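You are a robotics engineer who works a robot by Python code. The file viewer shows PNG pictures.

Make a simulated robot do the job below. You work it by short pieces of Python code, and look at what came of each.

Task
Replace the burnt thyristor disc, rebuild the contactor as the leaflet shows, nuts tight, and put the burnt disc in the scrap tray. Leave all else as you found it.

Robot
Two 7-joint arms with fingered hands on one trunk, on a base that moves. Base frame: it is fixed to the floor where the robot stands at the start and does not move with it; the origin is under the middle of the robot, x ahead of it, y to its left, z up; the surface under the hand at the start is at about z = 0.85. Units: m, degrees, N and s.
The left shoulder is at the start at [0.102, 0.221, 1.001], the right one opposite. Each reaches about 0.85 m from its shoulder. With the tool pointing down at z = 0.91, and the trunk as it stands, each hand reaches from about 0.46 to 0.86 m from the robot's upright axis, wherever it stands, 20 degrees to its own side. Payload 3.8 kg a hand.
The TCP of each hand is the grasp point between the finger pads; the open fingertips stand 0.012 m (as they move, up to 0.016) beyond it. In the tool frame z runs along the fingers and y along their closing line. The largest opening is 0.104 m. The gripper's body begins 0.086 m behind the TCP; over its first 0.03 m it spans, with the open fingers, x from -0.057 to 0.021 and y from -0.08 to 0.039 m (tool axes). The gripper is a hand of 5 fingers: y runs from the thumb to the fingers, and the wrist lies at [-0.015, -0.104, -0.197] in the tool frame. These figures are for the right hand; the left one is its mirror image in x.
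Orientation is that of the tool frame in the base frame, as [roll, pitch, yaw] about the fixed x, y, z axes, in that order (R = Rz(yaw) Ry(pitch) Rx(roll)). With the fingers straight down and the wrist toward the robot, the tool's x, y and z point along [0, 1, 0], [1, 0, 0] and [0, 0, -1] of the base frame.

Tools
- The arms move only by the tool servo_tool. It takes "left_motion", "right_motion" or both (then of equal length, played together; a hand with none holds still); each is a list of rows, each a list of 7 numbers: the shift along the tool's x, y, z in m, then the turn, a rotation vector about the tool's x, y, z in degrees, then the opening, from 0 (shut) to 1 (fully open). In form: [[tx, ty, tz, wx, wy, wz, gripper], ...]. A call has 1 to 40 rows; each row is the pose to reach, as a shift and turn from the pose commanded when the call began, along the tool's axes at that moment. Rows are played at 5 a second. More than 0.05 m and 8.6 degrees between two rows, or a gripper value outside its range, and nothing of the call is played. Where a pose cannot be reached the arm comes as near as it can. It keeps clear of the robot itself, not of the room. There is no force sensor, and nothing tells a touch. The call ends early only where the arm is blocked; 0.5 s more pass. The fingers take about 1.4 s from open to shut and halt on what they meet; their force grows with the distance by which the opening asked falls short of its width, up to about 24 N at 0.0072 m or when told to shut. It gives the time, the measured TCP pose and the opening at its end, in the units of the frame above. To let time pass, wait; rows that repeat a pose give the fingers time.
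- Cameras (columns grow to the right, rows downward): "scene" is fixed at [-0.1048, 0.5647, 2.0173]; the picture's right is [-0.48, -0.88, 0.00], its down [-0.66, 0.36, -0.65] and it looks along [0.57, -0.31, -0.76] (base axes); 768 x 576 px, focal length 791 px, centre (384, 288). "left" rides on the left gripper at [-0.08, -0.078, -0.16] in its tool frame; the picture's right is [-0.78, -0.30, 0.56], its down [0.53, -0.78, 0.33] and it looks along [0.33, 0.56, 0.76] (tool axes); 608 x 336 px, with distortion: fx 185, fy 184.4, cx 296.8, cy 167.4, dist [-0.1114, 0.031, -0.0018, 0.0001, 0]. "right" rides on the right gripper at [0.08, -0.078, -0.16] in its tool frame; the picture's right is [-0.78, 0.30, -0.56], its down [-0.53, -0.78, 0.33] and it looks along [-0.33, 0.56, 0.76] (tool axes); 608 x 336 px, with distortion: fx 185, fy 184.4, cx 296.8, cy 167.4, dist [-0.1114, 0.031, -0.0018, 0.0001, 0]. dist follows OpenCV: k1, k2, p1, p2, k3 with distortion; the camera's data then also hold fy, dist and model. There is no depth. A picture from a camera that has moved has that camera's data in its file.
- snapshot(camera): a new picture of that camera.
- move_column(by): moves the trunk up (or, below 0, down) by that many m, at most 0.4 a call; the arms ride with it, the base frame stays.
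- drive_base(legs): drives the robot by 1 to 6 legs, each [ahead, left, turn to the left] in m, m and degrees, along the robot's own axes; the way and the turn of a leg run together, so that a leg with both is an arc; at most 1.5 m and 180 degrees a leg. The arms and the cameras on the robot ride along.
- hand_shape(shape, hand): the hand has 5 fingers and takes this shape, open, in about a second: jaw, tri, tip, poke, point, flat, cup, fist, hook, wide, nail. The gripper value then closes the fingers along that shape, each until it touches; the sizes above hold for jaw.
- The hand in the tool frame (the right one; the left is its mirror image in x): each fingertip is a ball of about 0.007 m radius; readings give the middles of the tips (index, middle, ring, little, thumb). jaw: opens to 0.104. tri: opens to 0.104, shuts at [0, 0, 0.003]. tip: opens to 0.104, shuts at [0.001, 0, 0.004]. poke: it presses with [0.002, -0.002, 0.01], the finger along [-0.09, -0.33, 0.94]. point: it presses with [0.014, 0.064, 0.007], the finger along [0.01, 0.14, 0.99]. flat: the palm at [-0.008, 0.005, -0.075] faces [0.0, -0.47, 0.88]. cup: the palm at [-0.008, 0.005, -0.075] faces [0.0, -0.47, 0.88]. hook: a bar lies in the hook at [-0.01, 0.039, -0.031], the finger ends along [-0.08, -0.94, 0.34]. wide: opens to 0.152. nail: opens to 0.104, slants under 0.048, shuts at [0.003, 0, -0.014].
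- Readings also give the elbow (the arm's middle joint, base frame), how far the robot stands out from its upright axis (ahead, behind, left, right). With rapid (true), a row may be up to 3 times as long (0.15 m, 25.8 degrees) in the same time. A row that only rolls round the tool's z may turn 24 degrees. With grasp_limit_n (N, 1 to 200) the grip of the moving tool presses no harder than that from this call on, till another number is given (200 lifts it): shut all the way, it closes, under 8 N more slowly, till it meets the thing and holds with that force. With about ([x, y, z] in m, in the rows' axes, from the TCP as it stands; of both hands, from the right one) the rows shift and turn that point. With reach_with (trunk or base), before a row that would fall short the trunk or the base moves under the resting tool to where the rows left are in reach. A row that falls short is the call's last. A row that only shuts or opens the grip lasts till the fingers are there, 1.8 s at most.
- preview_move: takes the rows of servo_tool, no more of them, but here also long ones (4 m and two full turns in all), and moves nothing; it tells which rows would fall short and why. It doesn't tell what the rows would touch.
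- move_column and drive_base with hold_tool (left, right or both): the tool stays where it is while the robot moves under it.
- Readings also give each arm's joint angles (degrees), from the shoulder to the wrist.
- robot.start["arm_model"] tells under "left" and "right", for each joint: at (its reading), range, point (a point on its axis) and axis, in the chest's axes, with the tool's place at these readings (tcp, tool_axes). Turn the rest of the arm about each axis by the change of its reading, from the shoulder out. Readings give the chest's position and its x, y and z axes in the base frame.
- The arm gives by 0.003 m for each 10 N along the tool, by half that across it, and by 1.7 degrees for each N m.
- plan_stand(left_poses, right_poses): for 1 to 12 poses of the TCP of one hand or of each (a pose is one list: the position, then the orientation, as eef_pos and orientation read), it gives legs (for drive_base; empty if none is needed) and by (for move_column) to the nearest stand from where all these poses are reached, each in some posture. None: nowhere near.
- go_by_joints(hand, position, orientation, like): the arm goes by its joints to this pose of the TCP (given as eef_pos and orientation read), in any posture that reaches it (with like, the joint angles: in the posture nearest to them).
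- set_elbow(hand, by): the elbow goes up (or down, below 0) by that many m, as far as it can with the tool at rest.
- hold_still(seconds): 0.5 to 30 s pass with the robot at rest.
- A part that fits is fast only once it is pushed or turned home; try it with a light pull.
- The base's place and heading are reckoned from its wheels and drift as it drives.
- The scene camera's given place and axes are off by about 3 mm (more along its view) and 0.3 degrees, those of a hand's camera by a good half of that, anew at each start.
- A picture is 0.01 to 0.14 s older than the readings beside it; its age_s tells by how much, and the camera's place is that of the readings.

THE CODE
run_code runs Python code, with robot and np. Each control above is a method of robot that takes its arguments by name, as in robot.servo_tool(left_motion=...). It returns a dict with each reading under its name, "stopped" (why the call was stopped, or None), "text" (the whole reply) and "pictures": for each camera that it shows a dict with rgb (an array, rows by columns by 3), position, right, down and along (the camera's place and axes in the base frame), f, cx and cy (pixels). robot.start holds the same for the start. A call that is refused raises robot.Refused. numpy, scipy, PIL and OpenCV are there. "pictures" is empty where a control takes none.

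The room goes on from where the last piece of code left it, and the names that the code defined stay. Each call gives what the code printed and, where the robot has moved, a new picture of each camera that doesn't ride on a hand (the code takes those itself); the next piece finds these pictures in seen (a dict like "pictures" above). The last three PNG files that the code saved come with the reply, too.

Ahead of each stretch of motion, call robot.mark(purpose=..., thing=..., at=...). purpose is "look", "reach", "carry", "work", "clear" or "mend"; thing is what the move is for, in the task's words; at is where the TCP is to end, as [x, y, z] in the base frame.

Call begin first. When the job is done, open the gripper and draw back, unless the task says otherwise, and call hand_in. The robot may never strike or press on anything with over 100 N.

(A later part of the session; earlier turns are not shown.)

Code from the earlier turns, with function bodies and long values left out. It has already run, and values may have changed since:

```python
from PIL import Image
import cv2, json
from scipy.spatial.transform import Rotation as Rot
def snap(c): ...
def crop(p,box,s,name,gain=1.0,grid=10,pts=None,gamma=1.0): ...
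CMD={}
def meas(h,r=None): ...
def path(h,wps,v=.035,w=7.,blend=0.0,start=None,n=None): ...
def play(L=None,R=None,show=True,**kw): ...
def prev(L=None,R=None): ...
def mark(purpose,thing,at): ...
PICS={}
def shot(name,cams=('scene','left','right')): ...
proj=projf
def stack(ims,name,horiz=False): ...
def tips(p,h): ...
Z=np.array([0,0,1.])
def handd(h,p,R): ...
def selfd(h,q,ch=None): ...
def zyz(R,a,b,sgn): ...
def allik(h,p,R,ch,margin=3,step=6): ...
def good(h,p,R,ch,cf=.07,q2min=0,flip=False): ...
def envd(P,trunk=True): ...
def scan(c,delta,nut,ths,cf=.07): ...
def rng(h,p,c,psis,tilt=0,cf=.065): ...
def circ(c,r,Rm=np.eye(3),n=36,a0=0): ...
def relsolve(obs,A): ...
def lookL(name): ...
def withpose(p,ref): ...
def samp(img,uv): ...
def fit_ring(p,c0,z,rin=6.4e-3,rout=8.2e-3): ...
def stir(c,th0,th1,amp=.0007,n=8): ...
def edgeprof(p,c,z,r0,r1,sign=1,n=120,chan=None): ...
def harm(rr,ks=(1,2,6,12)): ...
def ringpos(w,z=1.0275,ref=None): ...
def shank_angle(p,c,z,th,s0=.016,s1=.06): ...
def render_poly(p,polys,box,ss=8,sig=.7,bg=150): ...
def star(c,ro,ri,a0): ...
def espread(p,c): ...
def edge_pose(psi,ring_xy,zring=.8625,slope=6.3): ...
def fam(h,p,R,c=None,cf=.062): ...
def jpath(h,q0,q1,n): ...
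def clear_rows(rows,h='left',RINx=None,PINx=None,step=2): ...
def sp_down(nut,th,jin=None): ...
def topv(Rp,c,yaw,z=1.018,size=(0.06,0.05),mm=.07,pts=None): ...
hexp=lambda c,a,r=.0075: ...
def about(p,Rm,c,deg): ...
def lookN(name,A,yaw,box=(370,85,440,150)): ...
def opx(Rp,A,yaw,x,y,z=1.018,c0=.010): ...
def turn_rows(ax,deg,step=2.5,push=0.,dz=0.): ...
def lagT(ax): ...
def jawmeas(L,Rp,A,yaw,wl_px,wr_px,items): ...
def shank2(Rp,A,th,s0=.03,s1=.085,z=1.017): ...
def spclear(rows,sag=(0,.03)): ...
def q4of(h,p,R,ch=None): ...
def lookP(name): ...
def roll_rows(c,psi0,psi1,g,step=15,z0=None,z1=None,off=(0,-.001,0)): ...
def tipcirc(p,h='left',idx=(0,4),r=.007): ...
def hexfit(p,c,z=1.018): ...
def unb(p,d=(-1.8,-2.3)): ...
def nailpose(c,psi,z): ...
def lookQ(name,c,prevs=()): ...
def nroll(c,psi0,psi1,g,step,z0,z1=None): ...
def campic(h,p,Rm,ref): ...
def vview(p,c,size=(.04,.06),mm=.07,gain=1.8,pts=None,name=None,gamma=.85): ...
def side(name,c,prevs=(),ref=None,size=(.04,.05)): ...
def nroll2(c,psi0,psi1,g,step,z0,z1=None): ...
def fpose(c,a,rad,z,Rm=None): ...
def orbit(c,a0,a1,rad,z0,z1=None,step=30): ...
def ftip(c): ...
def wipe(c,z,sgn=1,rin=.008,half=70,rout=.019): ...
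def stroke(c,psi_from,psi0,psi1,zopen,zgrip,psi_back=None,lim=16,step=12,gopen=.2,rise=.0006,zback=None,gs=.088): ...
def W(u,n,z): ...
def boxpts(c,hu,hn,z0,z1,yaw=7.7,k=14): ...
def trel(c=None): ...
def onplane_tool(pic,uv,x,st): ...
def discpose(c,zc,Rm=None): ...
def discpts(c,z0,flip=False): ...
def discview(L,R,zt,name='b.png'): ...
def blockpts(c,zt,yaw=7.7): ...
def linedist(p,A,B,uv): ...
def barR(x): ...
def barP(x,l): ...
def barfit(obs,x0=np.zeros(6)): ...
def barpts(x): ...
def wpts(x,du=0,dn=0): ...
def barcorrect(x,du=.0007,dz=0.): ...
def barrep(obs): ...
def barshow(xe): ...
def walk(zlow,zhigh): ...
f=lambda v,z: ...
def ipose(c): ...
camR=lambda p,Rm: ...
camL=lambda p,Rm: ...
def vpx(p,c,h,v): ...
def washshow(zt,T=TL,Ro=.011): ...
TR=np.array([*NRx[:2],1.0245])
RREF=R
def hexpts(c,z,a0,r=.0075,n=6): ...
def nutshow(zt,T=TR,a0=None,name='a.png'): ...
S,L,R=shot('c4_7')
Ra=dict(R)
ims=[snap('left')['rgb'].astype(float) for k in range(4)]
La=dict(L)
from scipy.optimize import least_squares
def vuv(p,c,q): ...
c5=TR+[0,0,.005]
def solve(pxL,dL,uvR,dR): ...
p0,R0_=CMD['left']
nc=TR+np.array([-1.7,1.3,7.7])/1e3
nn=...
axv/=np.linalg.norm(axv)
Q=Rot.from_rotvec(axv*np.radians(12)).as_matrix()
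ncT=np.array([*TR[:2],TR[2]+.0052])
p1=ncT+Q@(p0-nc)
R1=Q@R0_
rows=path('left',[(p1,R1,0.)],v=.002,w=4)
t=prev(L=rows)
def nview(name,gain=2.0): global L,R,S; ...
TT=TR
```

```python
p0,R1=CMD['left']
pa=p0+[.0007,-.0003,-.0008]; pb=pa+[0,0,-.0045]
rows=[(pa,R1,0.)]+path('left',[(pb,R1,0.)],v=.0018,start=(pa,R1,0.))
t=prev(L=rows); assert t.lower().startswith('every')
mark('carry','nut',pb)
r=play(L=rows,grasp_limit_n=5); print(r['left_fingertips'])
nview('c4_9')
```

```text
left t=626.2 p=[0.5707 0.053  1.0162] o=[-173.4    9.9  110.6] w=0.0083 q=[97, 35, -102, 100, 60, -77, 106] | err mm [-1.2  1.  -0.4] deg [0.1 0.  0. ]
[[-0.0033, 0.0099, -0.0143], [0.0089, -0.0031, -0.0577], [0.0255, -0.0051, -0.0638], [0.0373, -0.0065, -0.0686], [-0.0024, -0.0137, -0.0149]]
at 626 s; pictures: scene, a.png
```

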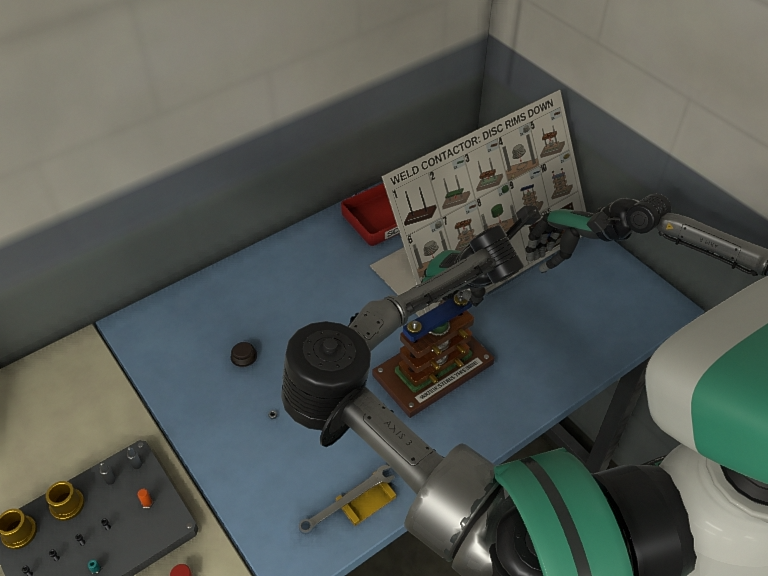

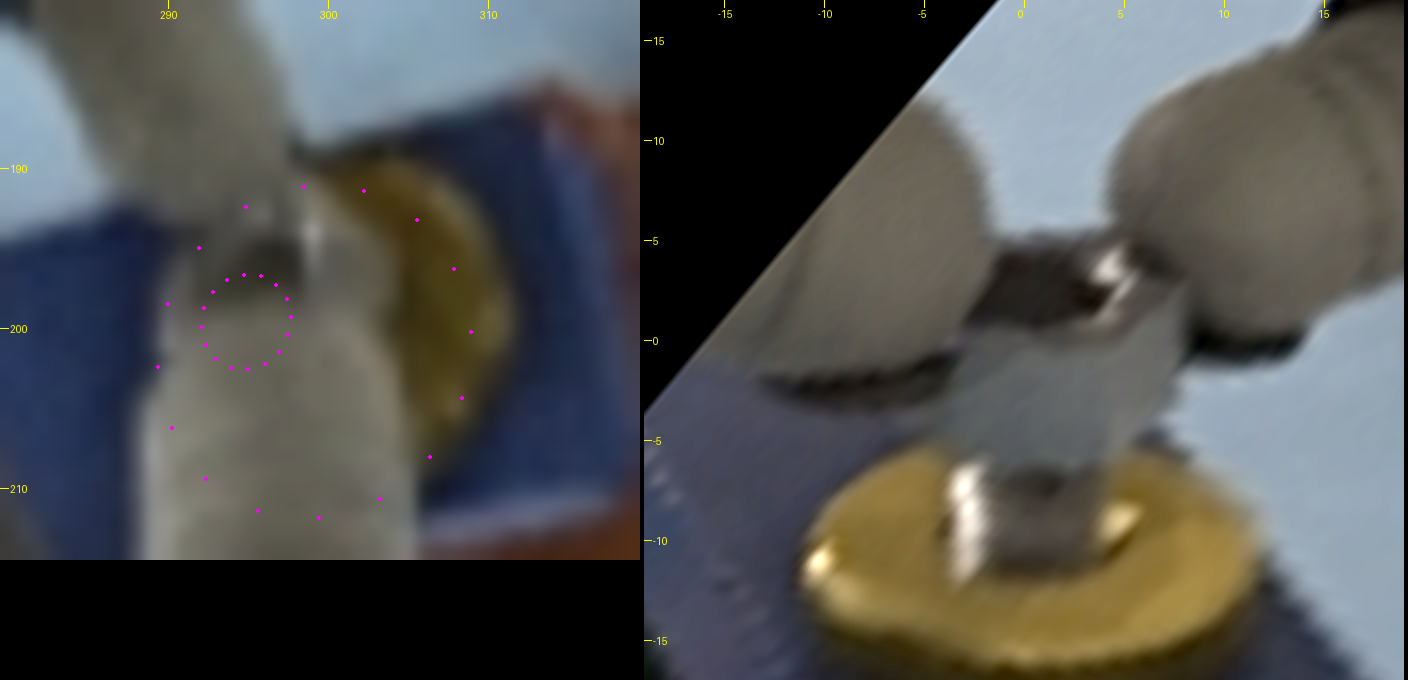

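```python
p0,R1=CMD['left']
pb=p0+[-.0002,0,-.0033]
rows=path('left',[(pb,R1,0.)],v=.0016)
mark('carry','nut',pb)
r=play(L=rows,grasp_limit_n=5); print(r['left_fingertips'])
nview('c4_10')
```

```text
left t=627.2 p=[0.5715 0.051  1.0137] o=[-173.5    9.9  110.5] w=0.0086 q=[97, 35, -102, 100, 60, -77, 106] | err mm [-0.2 -1.   0.4] deg [ 0.2 -0.  -0.1]
[[-0.004, 0.0108, -0.0143], [0.0089, -0.0031, -0.0577], [0.0255, -0.0051, -0.0638], [0.0373, -0.0065, -0.0686], [-0.0031, -0.0135, -0.0159]]
at 627 s; pictures: scene, a.png
```

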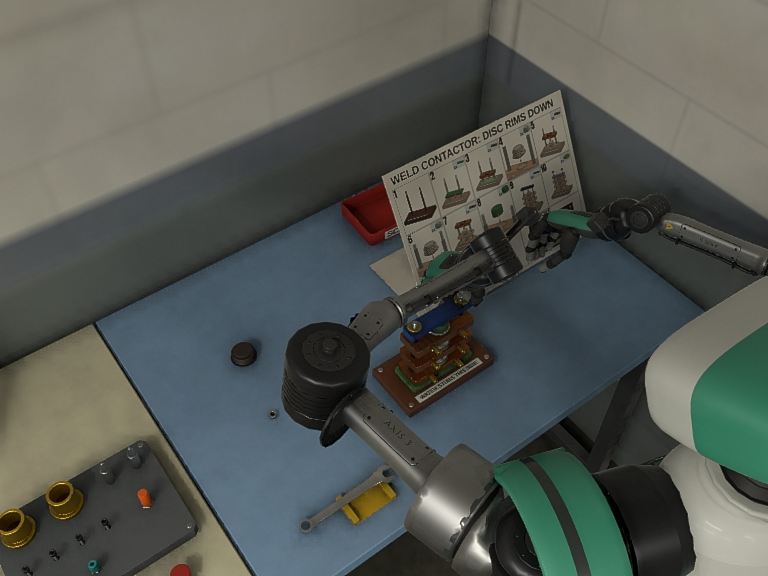

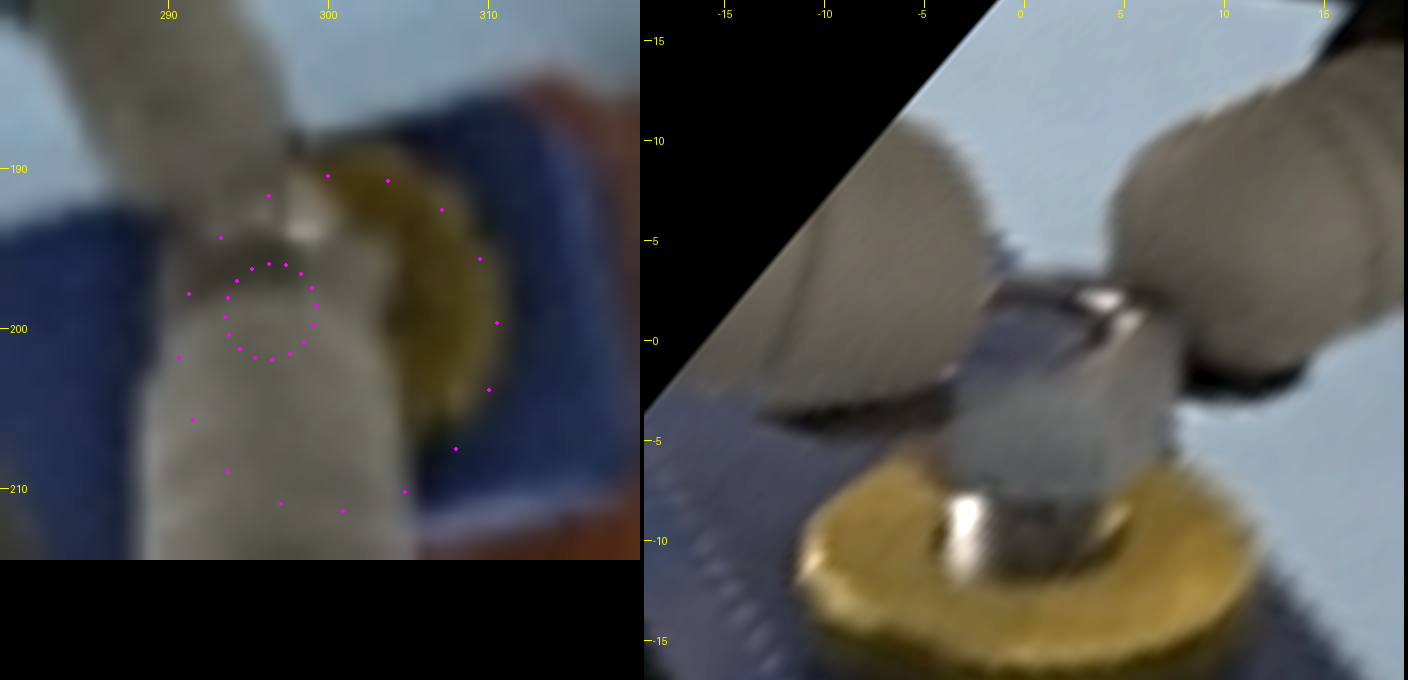

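```python
p0,R1=CMD['left']; axc=np.array([*TR[:2],0])+[.0004,0,0]
n=15; wts=np.ones(n); wts[0]=wts[-1]=.6; fr=np.cumsum(wts)/wts.sum()
rows=[]
for k in fr:
    q_,Q_=about(p0,R1,axc,-118*k); rows.append((q_+[0,0,-.0004*k],Q_,0.))
t=prev(L=rows); print(t[:400]); print([round(handd('left',a,b),3) for a,b,c in rows]); print([camL(a,b).round(3) for a,b,c in rows[::3]])
```

```text
every row is in reach
left fingertips at the last pose, as now bent (base frame): [[0.566, 0.036, 1.026], [0.586, 0.042, 1.068], [0.604, 0.041, 1.072], [0.617, 0.04, 1.075], [0.571, 0.059, 1.031]]
[np.float64(-0.014), np.float64(-0.014), np.float64(-0.014), np.float64(-0.014), np.float64(-0.013), np.float64(-0.013), np.float64(-0.013), np.float64(-0.013), np.float64(-0.013), np.float64(-0.013), np.float64(-0.013), np.float64(-0.013), np.float64(-0.013), np.float64(-0.014), np.float64(-0.014)]
[array([ 0.528, -0.012,  1.193]), array([0.506, 0.012, 1.193]), array([0.495, 0.042, 1.192]), array([0.499, 0.074, 1.192]), array([0.515, 0.102, 1.192])]
at 627 s; pictures: scene
```

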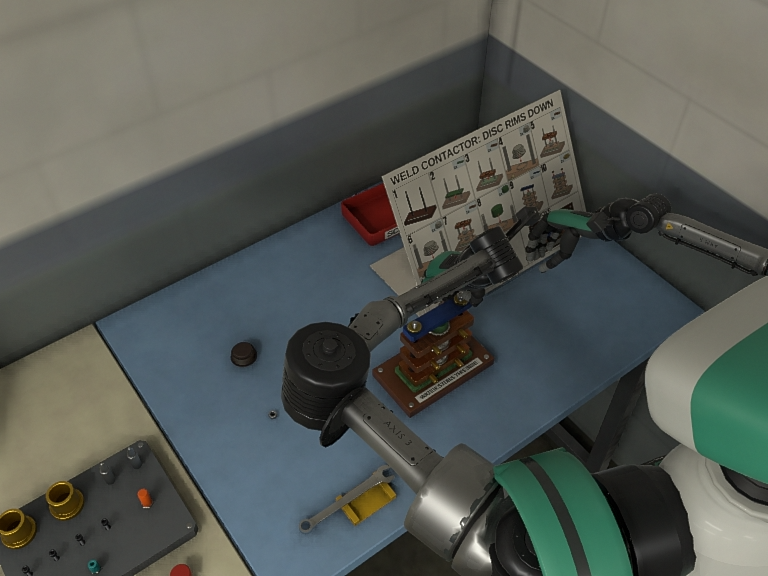

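```python
mark('work','nut',rows[-1][0])
r=play(L=rows,grasp_limit_n=5); print(r['left_fingertips'])
nview('c4_11')
```

```text
left t=630.5 p=[0.5703 0.0495 1.0134] o=[-173.8    9.8   -7.4] w=0.0083 q=[87, 28, -86, 62, 115, -77, -52] | err mm [0.3 1.2 0.5] deg [-0.4 -0.2  0.1]
[[-0.003, 0.01, -0.0139], [0.0089, -0.0031, -0.0577], [0.0255, -0.0051, -0.0638], [0.0373, -0.0065, -0.0686], [-0.0023, -0.0136, -0.0143]]
at 631 s; pictures: scene, a.png
```

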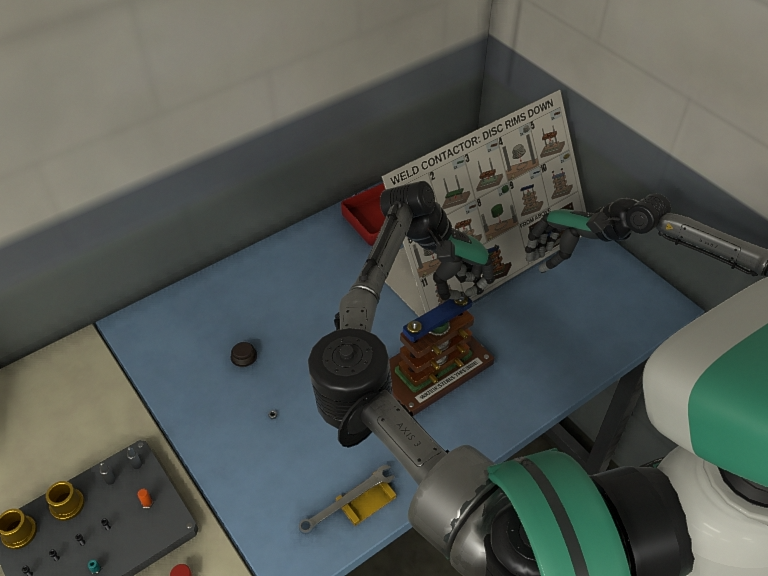

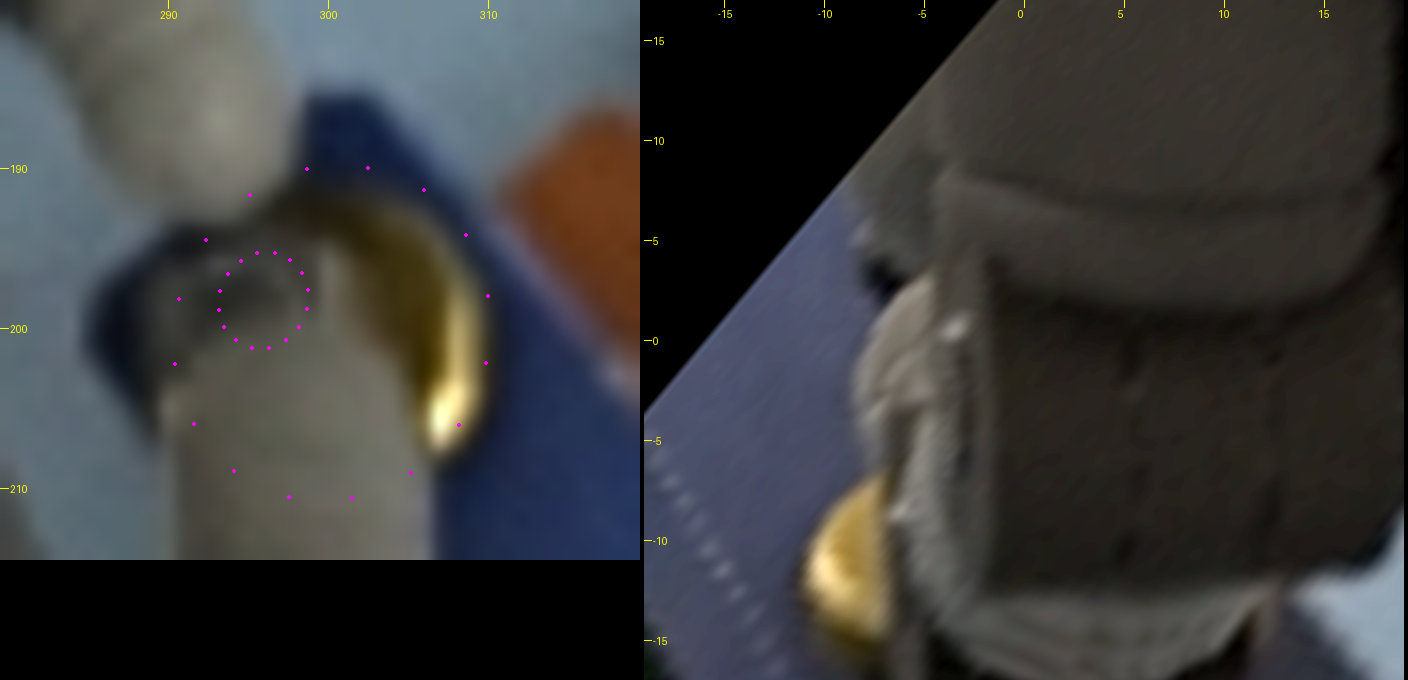

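```python
cR=np.array([*TR[:2],1.0185])+[.0003,0,0]
p0,R1=CMD['left']
pa,Ra_=nailpose(cR,0,1.0105)
rows=[(p0,R1,.2)]+path('left',[(pa,Ra_,.2)],n=2,start=(p0,R1,.2))+nroll(cR,0,105,.2,23,1.0105,1.0095)
t=prev(L=rows); print(t[:60]); assert t.lower().startswith('every')
mark('work','nut',rows[-1][0])
r=play(L=rows,grasp_limit_n=16)
nview('c4_12')
```

```text
every row is in reach
left fingertips at the last pose, as n
left t=633.7 p=[0.568 0.053 1.01 ] o=[179.9   0.2 104.9] w=0.0211 q=[88, 32, -92, 100, 48, -90, 96] | err mm [-1.8 -1.   0.5] deg [-0.2 -0.1 -0.1]
at 634 s; pictures: scene, a.png
```

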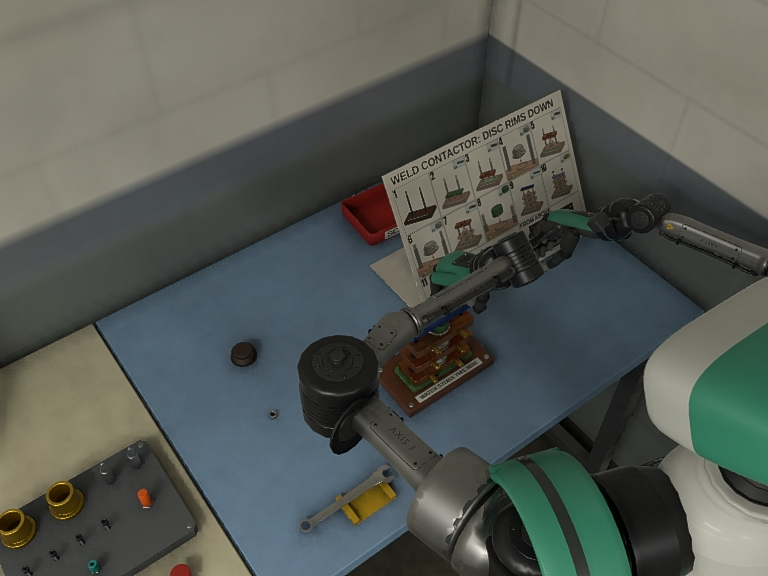

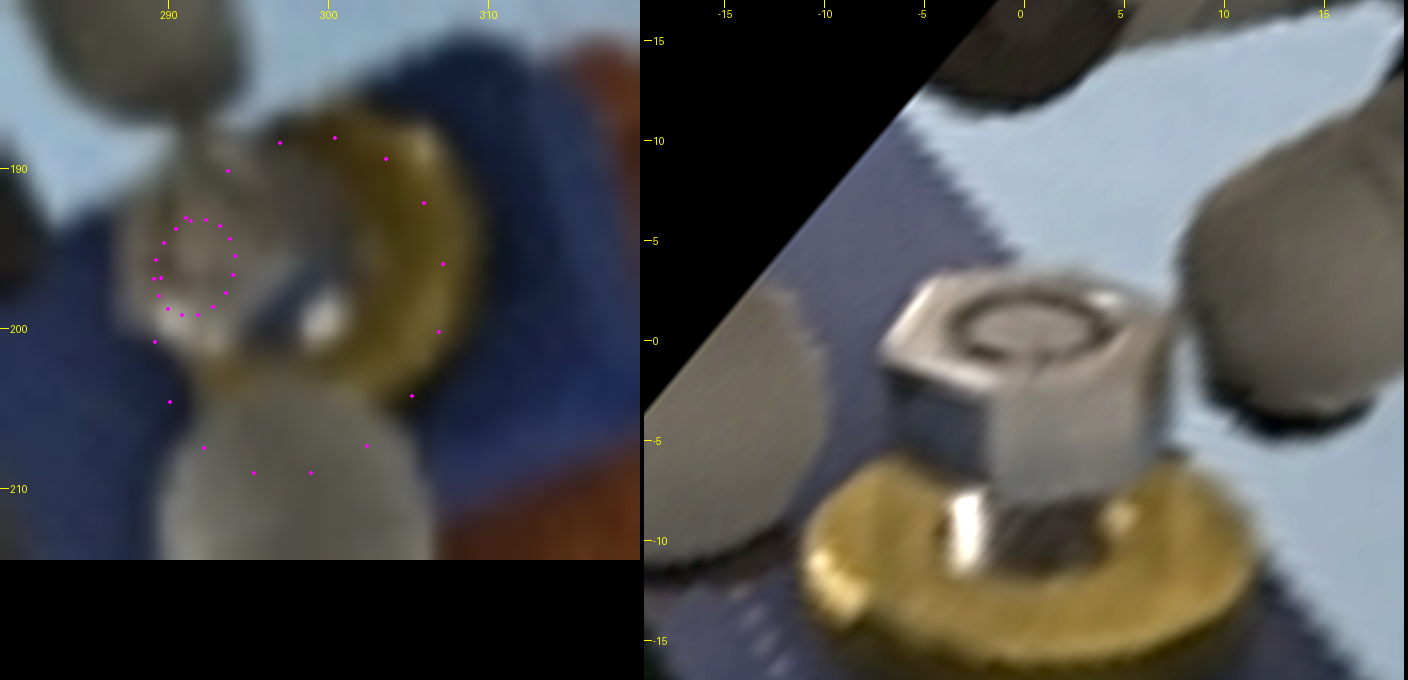

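```python
rows=nroll(cR,105,172,.2,23,1.0095,1.0095)+nroll(cR,172,-12,.2,14,1.009,1.0084)
t=prev(L=rows); print(t[:300]); assert t.lower().startswith('every')
mark('work','nut',nailpose(cR,-12,1.0082)[0])
e=stroke(cR,105,172,-12,1.0095,1.0088,psi_back=105,step=14,rise=-.0006,zback=1.009)
nview('c4_13')
```

```text
every row is in reach
left fingertips at the last pose, as now bent (base frame): [[0.565, 0.033, 1.022], [0.58, 0.051, 1.055], [0.598, 0.05, 1.064], [0.609, 0.049, 1.07], [0.572, 0.067, 1.023]]
t 639.3 w 0.0095 err [-2.7  0.6  0.2] tips rel [[-2.2, 11.5, 4.3], [-2.6, -13.4, 6.0]]
at 642 s; pictures: scene, a.png
```

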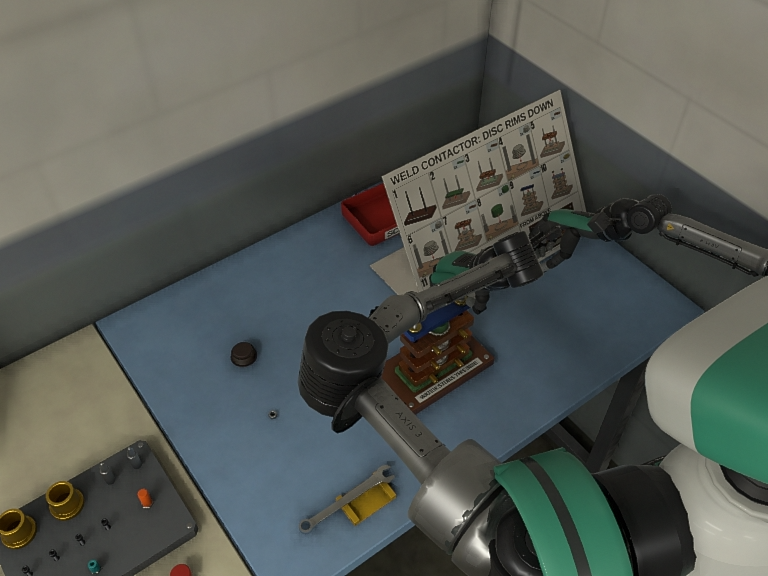

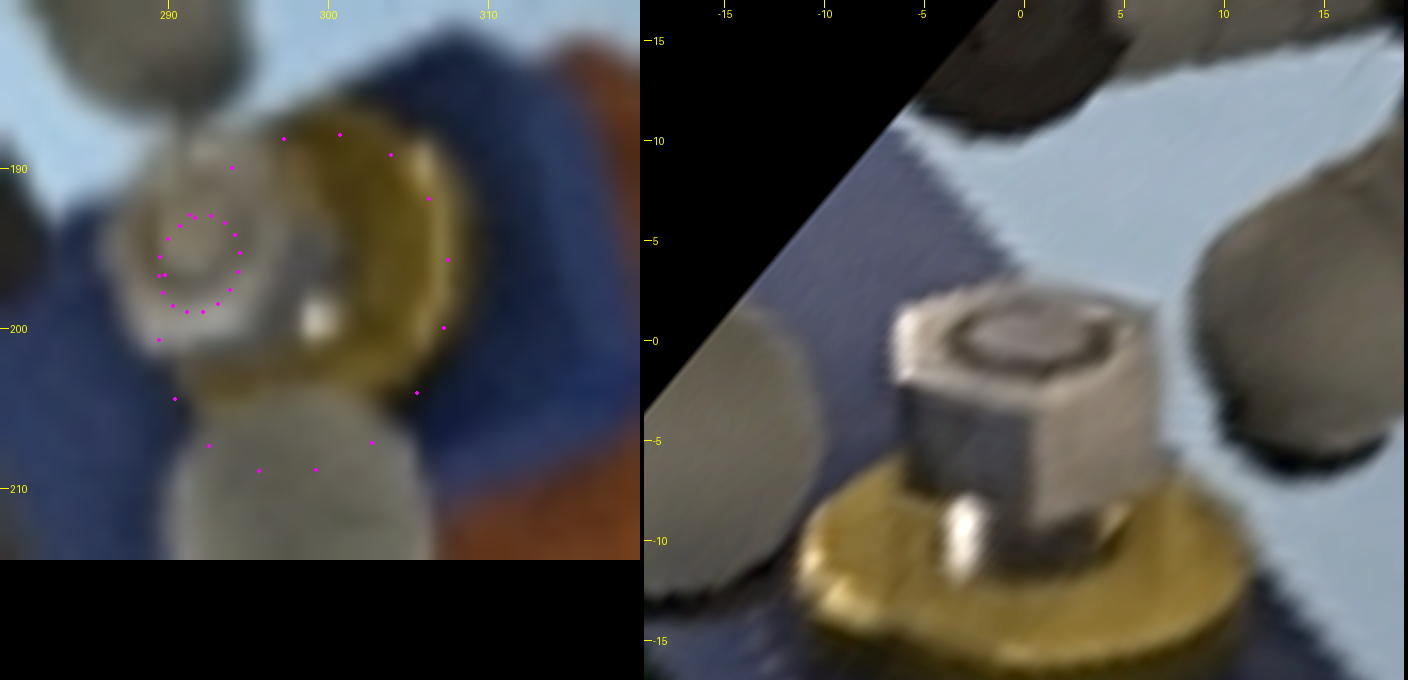

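```python
mark('work','nut',nailpose(cR,-12,1.007)[0])
top=1.0239; pf=105
for i in range(3):
    zo=max(1.0084,top-.015); zg=top-.0157; zn=max(1.0084,top-.0156)
    e=stroke(cR,pf,172,-12,zo,zg,psi_back=172 if i<2 else 105,step=14,rise=-.0006,zback=zn); pf=172; top-=.00056
    if e>3.5: print('lateral',e); break
nview('c4_14')
```

```text
t 647.5 w 0.0087 err [-0.6  0.1  1. ] tips rel [[-1.4, 10.6, 2.7], [-1.8, -13.7, 4.9]]
t 655.5 w 0.0079 err [-2.4  1.3  0.3] tips rel [[-2.4, 9.2, 2.7], [-3.6, -14.1, 4.1]]
t 662.7 w 0.0075 err [-1.1  0.4 -0.5] tips rel [[-0.7, 11.2, 0.0], [-1.8, -12.8, 2.9]]
at 665 s; pictures: scene, a.png
```

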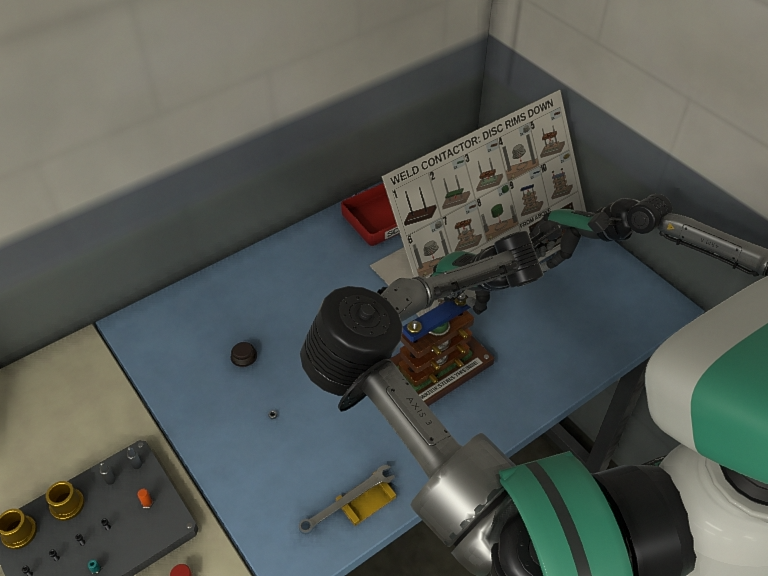

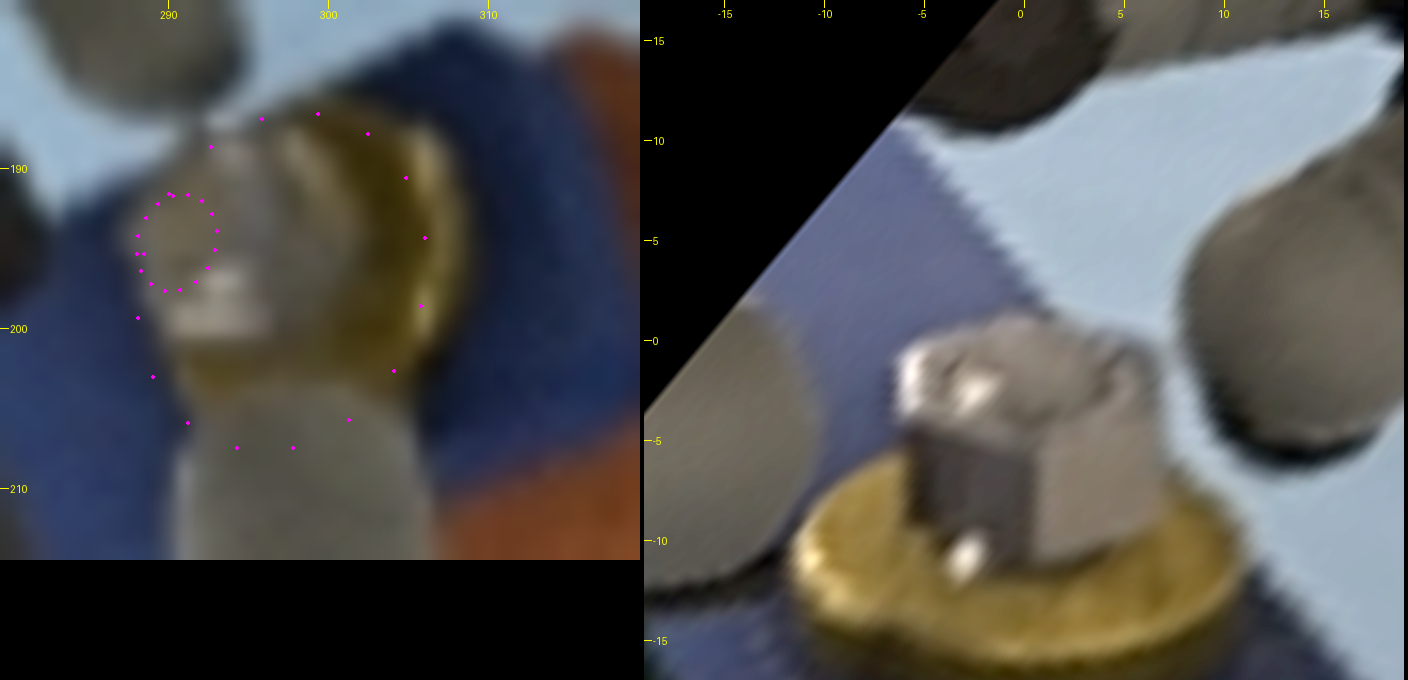

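```python
mark('work','nut',nailpose(cR,-12,1.005)[0])
top=1.0220; pf=105
for i in range(4):
    zo=1.0086; zg=max(1.0052,top-.0157)
    e=stroke(cR,pf,172,-12,zo,zg,psi_back=172 if i<3 else 105,step=14,rise=-.0004,zback=1.0086,gs=.08); pf=172; top-=.000625
    if e>3.5: print('lateral',e); break
nview('c4_15')
```

```text
t 670.6 w 0.0084 err [-3.5 -0.1 -0.8] tips rel [[-4.0, 10.8, 0.6], [-4.1, -12.9, 1.5]]
lateral 3.5152435723090942
at 673 s; pictures: scene, a.png
```

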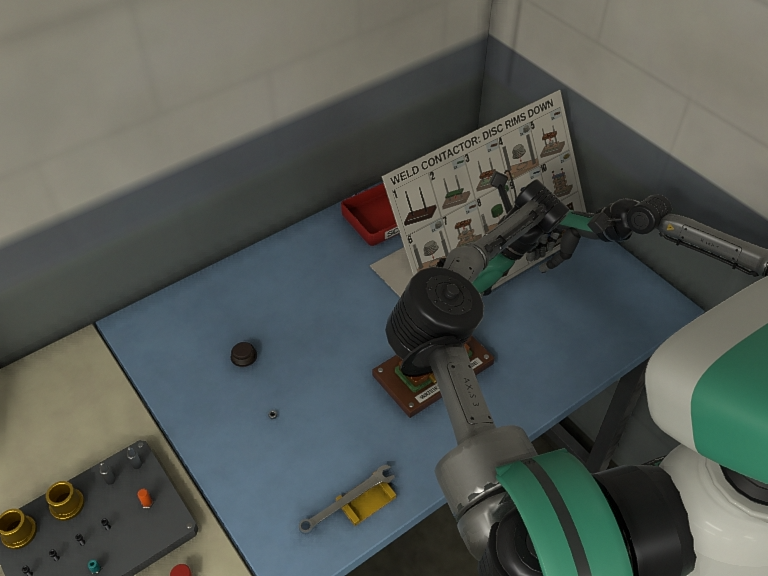

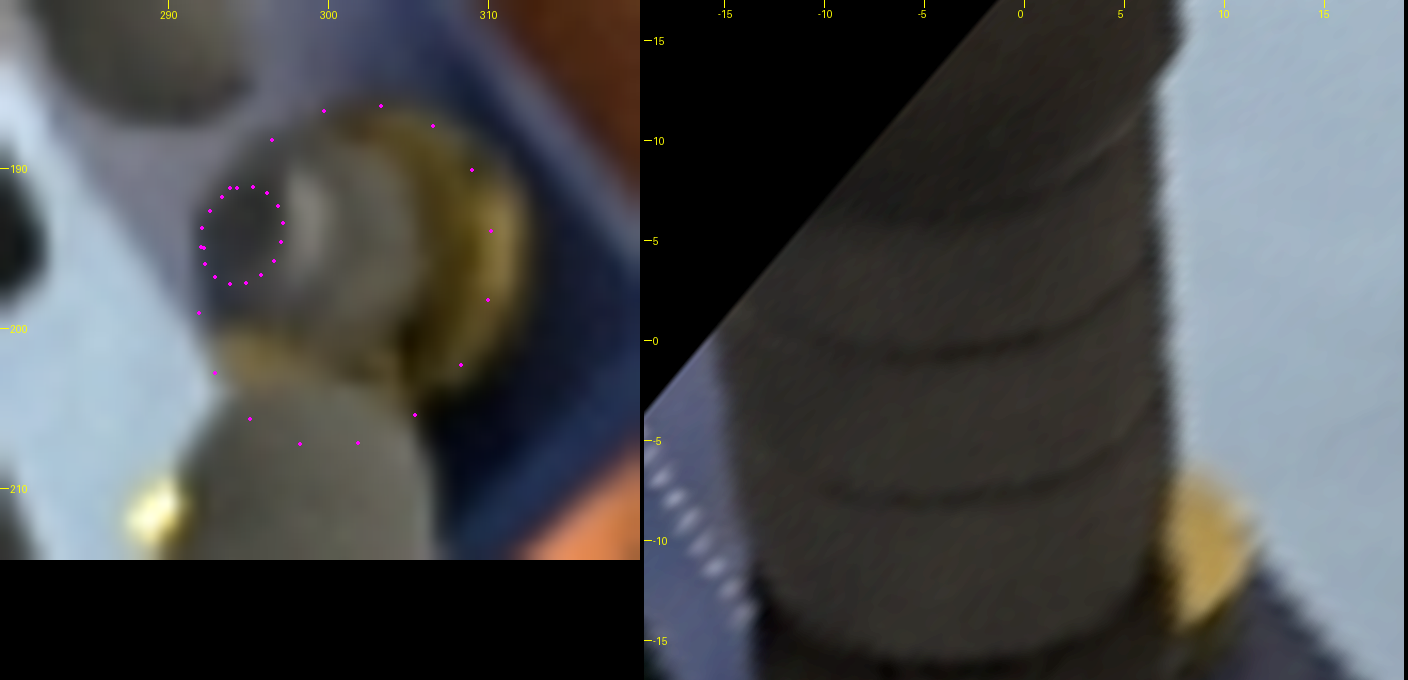

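```python
for k in ['c4_12','c4_13','c4_14','c4_15']:
    q=PICS[k,'l']; P_,R_=meas('left',q['state']); print(k,P_,((tips(q,'left')[[0,4]].mean(0)-cR)*1e3).round(1),proj(unb(q),TR).round(1),q['state']['left_joint angles'])
print(CMD['left'][0])
ims=[crop(PICS[k,'l'],(280,180,316,212),12,None,gain=2.0,pts=proj(unb(PICS[k,'l']),tipcirc(PICS[k,'l']))) for k in ['c4_12','c4_14','c4_15']]
stack(ims,'a.png',True)
```

```text
c4_12 [0.568 0.053 1.01 ] [-1.9 -0.6  6.3] [[291.6 196.2]] [87.9, 31.6, -91.7, 99.7, 48.3, -90.2, 96.3]
c4_13 [0.5695 0.0529 1.009 ] [-0.3 -0.6  4.4] [[291.9 196. ]] [97.1, 30.2, -103.2, 99.3, 54.9, -84.0, 101.1]
c4_14 [0.5688 0.0532 1.0085] [-0.   0.5  4.3] [[290.5 194.7]] [106.3, 27.6, -114.0, 99.3, 61.9, -77.4, 105.2]
c4_15 [0.5652 0.0529 1.009 ] [-1.7  1.9  5. ] [[294.6 194.2]] [99.2, 6.3, -110.1, 63.7, 85.6, -107.7, 148.1]
[0.5667 0.0521 1.0086]
at 673 s; pictures: a.png
```

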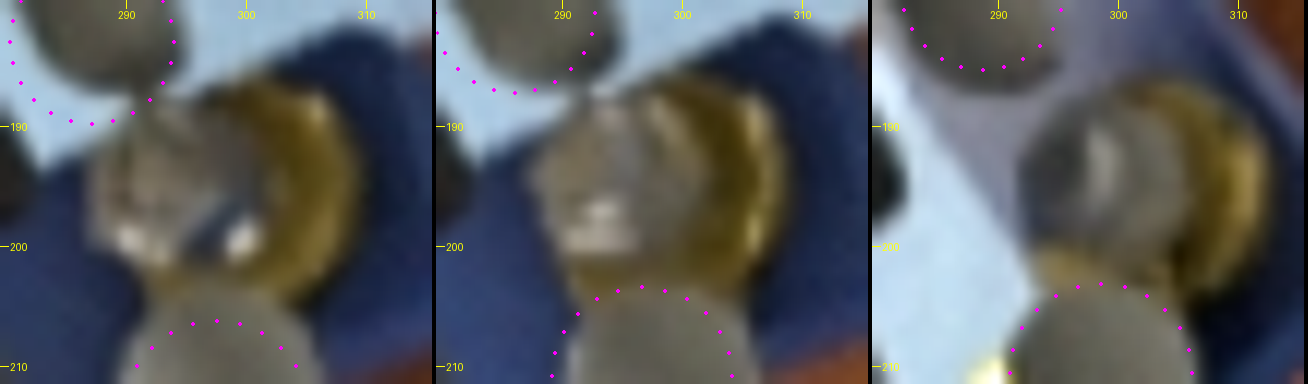

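```python
cR=cR+[.0017,.0002,0]
mark('work','nut',nailpose(cR,-12,1.005)[0])
top=1.0214; pf=172
p_,R_=nailpose(cR,172,1.0086); play(L=[(p_,R_,.2)],show=False) if False else None
for i in range(3):
    zo=1.0086; zg=max(1.0052,top-.0157)
    e=stroke(cR,pf,172,-12,zo,zg,psi_back=172 if i<2 else 105,step=14,rise=-.0004,zback=1.0086,gs=.08); pf=172; top-=.000625
    if e>3.8: print('lateral',e); break
nview('c4_16')
```

```text
t 677.2 w 0.0089 err [-0.9  0.2  0.7] tips rel [[-1.2, 10.2, 0.8], [-0.6, -12.6, 2.6]]
t 684.5 w 0.0091 err [-0.5 -0.  -0.3] tips rel [[0.6, 11.1, -0.1], [-0.2, -12.9, 0.5]]
t 691.7 w 0.0095 err [0.8 0.3 3.1] tips rel [[0.5, 11.6, 2.9], [0.1, -12.1, 4.5]]
at 694 s; pictures: scene, a.png
```

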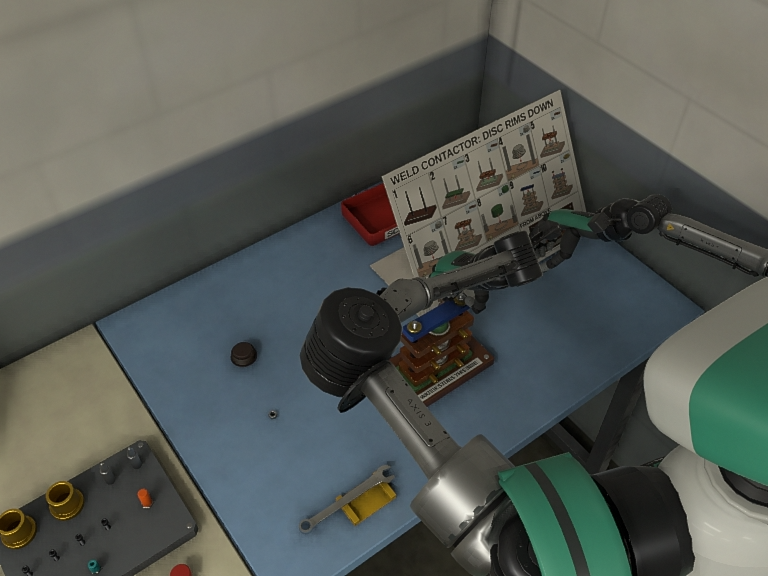

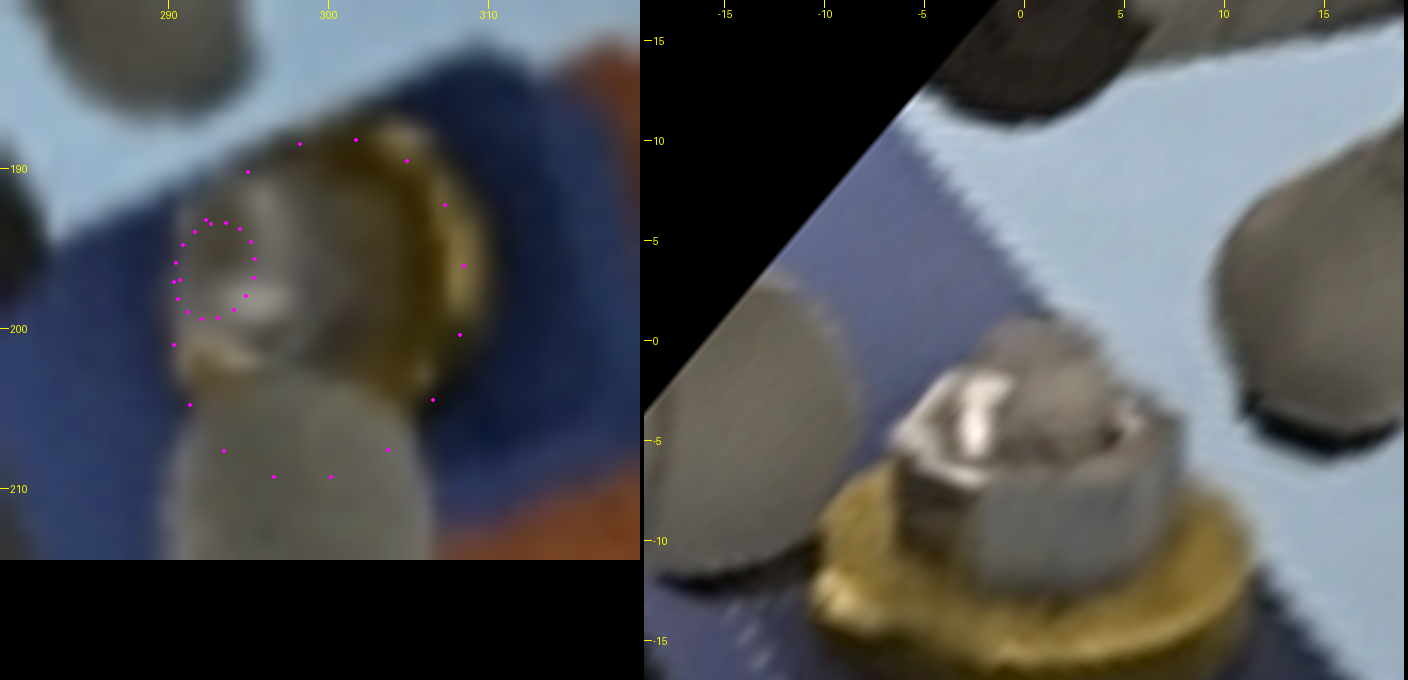

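```python
mark('work','nut',nailpose(cR,-12,1.005)[0])
e=stroke(cR,105,172,-12,1.0086,1.0055,psi_back=105,step=14,rise=-.0003,zback=1.0086,gs=.075)
S,L,R=shot('c4_17')
def cmpv(keys,T,size=(.034,.034),mm=.075,dz=-.006,ref=None): 
    stack([vview(withpose(PICS[k,'r'],ref or RREF),T+[0,0,dz],size=size,mm=mm,gain=2.0) for k in keys],'a.png',True)
cmpv(['c4_14','c4_16','c4_17'],TR)
```

```text
t 699.9 w 0.0094 err [-1.4 -0.4  1.9] tips rel [[-0.8, 11.3, 2.6], [0.5, -12.2, 3.0]]
at 702 s; pictures: scene, a.png
```

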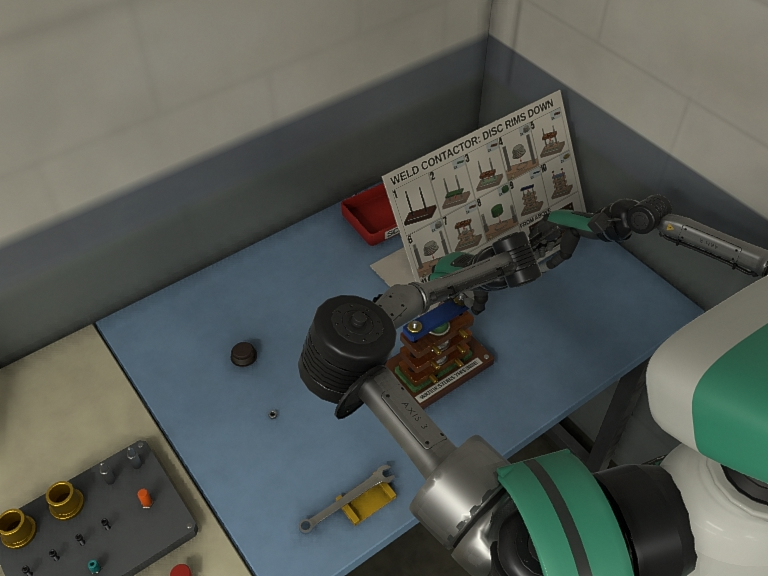

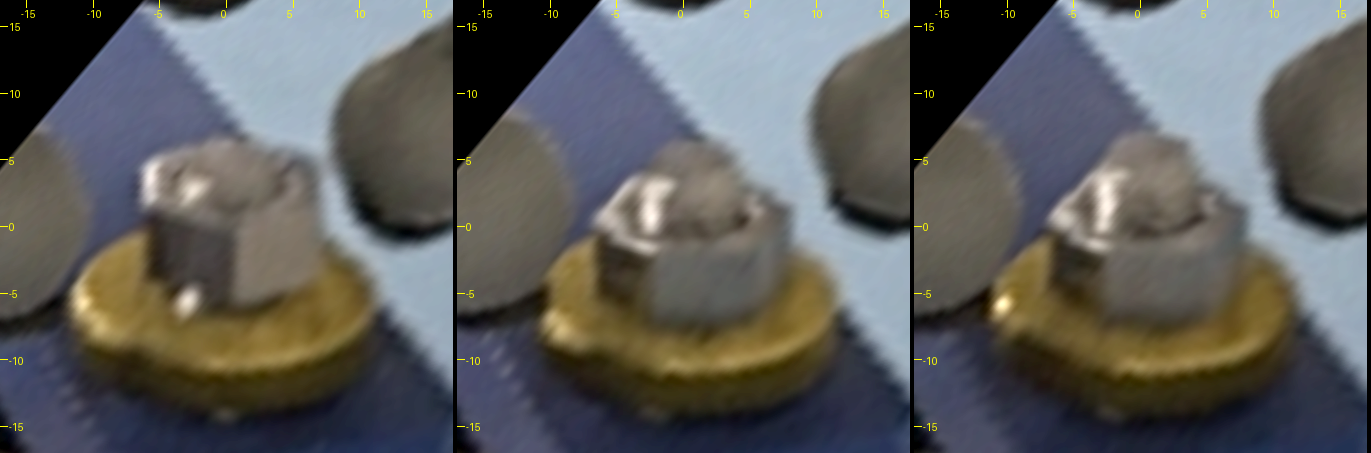

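```python
def regto(Rp,ref,box=(70,150,300,260)):
    """re-pose picture Rp by a small rotation so that the static region matches ref"""
    g0=cv2.cvtColor(ref['rgb'],cv2.COLOR_RGB2GRAY).astype(np.float32); g1=cv2.cvtColor(Rp['rgb'],cv2.COLOR_RGB2GRAY).astype(np.float32)
    m=np.zeros(g0.shape,np.uint8); m[box[1]:box[3],box[0]:box[2]]=255
    Wm=np.eye(2,3,dtype=np.float32)
    cc,Wm=cv2.findTransformECC(g0,g1,Wm,cv2.MOTION_AFFINE,(3,100,1e-6),m,3)
    q=withpose(Rp,ref); q['rgb']=cv2.warpAffine(Rp['rgb'],Wm,(g0.shape[1],g0.shape[0]),flags=cv2.INTER_CUBIC+cv2.WARP_INVERSE_MAP)
    return q,cc,Wm
ims=[]
for k in ['c4_3','c4_14','c4_16','c4_17']:
    q,cc,Wm=regto(PICS[k,'r'],RREF,(20,165,190,250)); print(k,round(cc,3),(Wm@[40,100,1]-[40,100]).round(2))
    ims.append(vview(q,TR+[0,0,-.012],size=(.05,.034),mm=.085,gain=2.0))
stack(ims,'a.png',True)
Image.fromarray(PICS['c4_17','r']['rgb']).resize((1216,672),Image.BICUBIC).save('b.png')
```

```text
c4_3 1.0 [-0. -0.]
c4_14 0.978 [0.16 0.17]
c4_16 0.977 [1.13 0.26]
c4_17 0.979 [ 0.05 -0.36]
at 702 s; pictures: a.png, b.png
```

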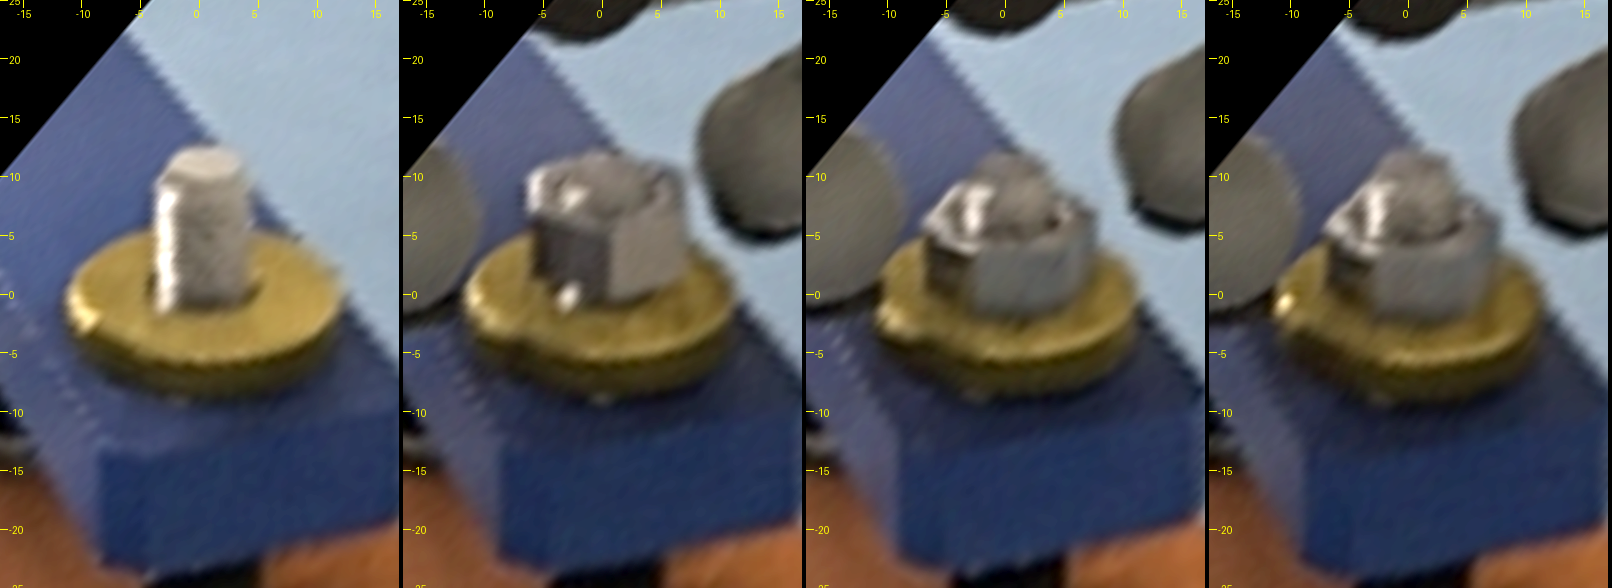

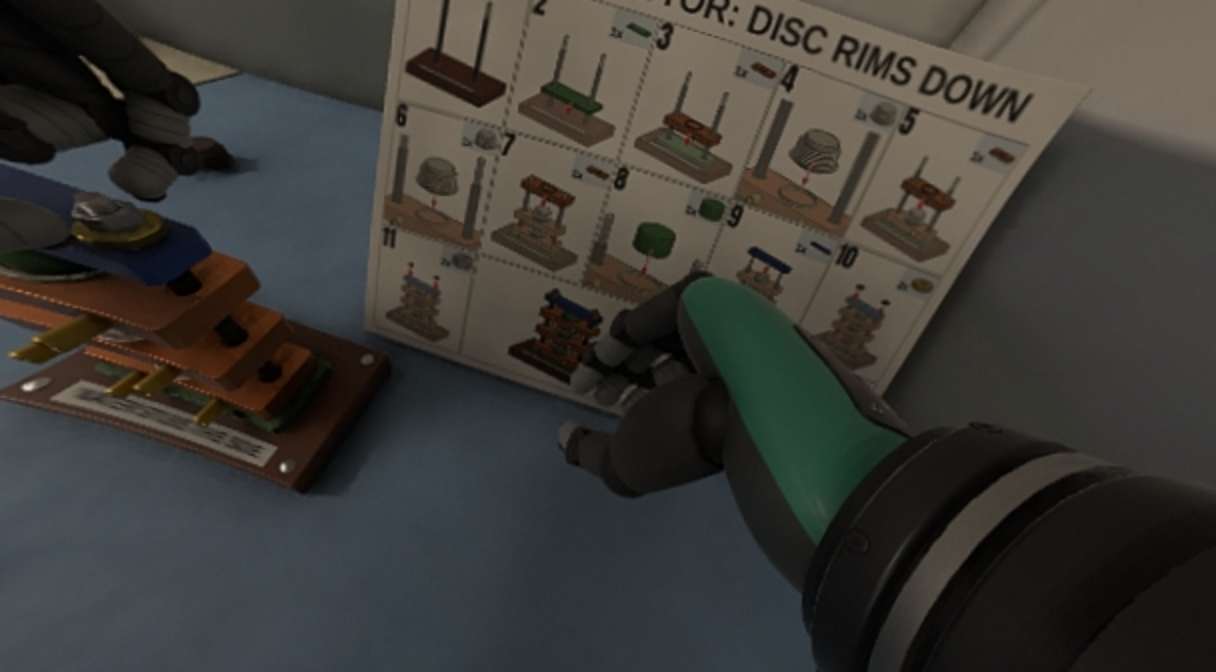

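```python
mark('work','nut',nailpose(cR,-12,1.005)[0])
e=stroke(cR,105,172,-12,1.0084,1.0052,psi_back=105,step=14,rise=-.0003,zback=1.0086,gs=.075)
S,L,R=shot('c4_18')
def regshow(keys,T,box=(20,165,190,250),size=(.05,.034),dz=-.012,mm=.085):
    ims=[]
    for k in keys:
        q,cc,Wm=regto(PICS[k,'r'],RREF,box); print(k,round(cc,3),(Wm@[40,100,1]-[40,100]).round(2))
        ims.append(vview(q,T+[0,0,dz],size=size,mm=mm,gain=2.0))
    stack(ims,'a.png',True)
regshow(['c4_16','c4_17','c4_18'],TR,mm=.07)
```

```text
t 708.1 w 0.0093 err [-2.4 -0.6  1.3] tips rel [[-2.4, 11.4, 1.5], [-3.5, -11.1, 3.1]]
c4_16 0.977 [1.13 0.26]
c4_17 0.979 [ 0.05 -0.36]
c4_18 0.978 [ 0.14 -0.3 ]
at 710 s; pictures: scene, a.png
```

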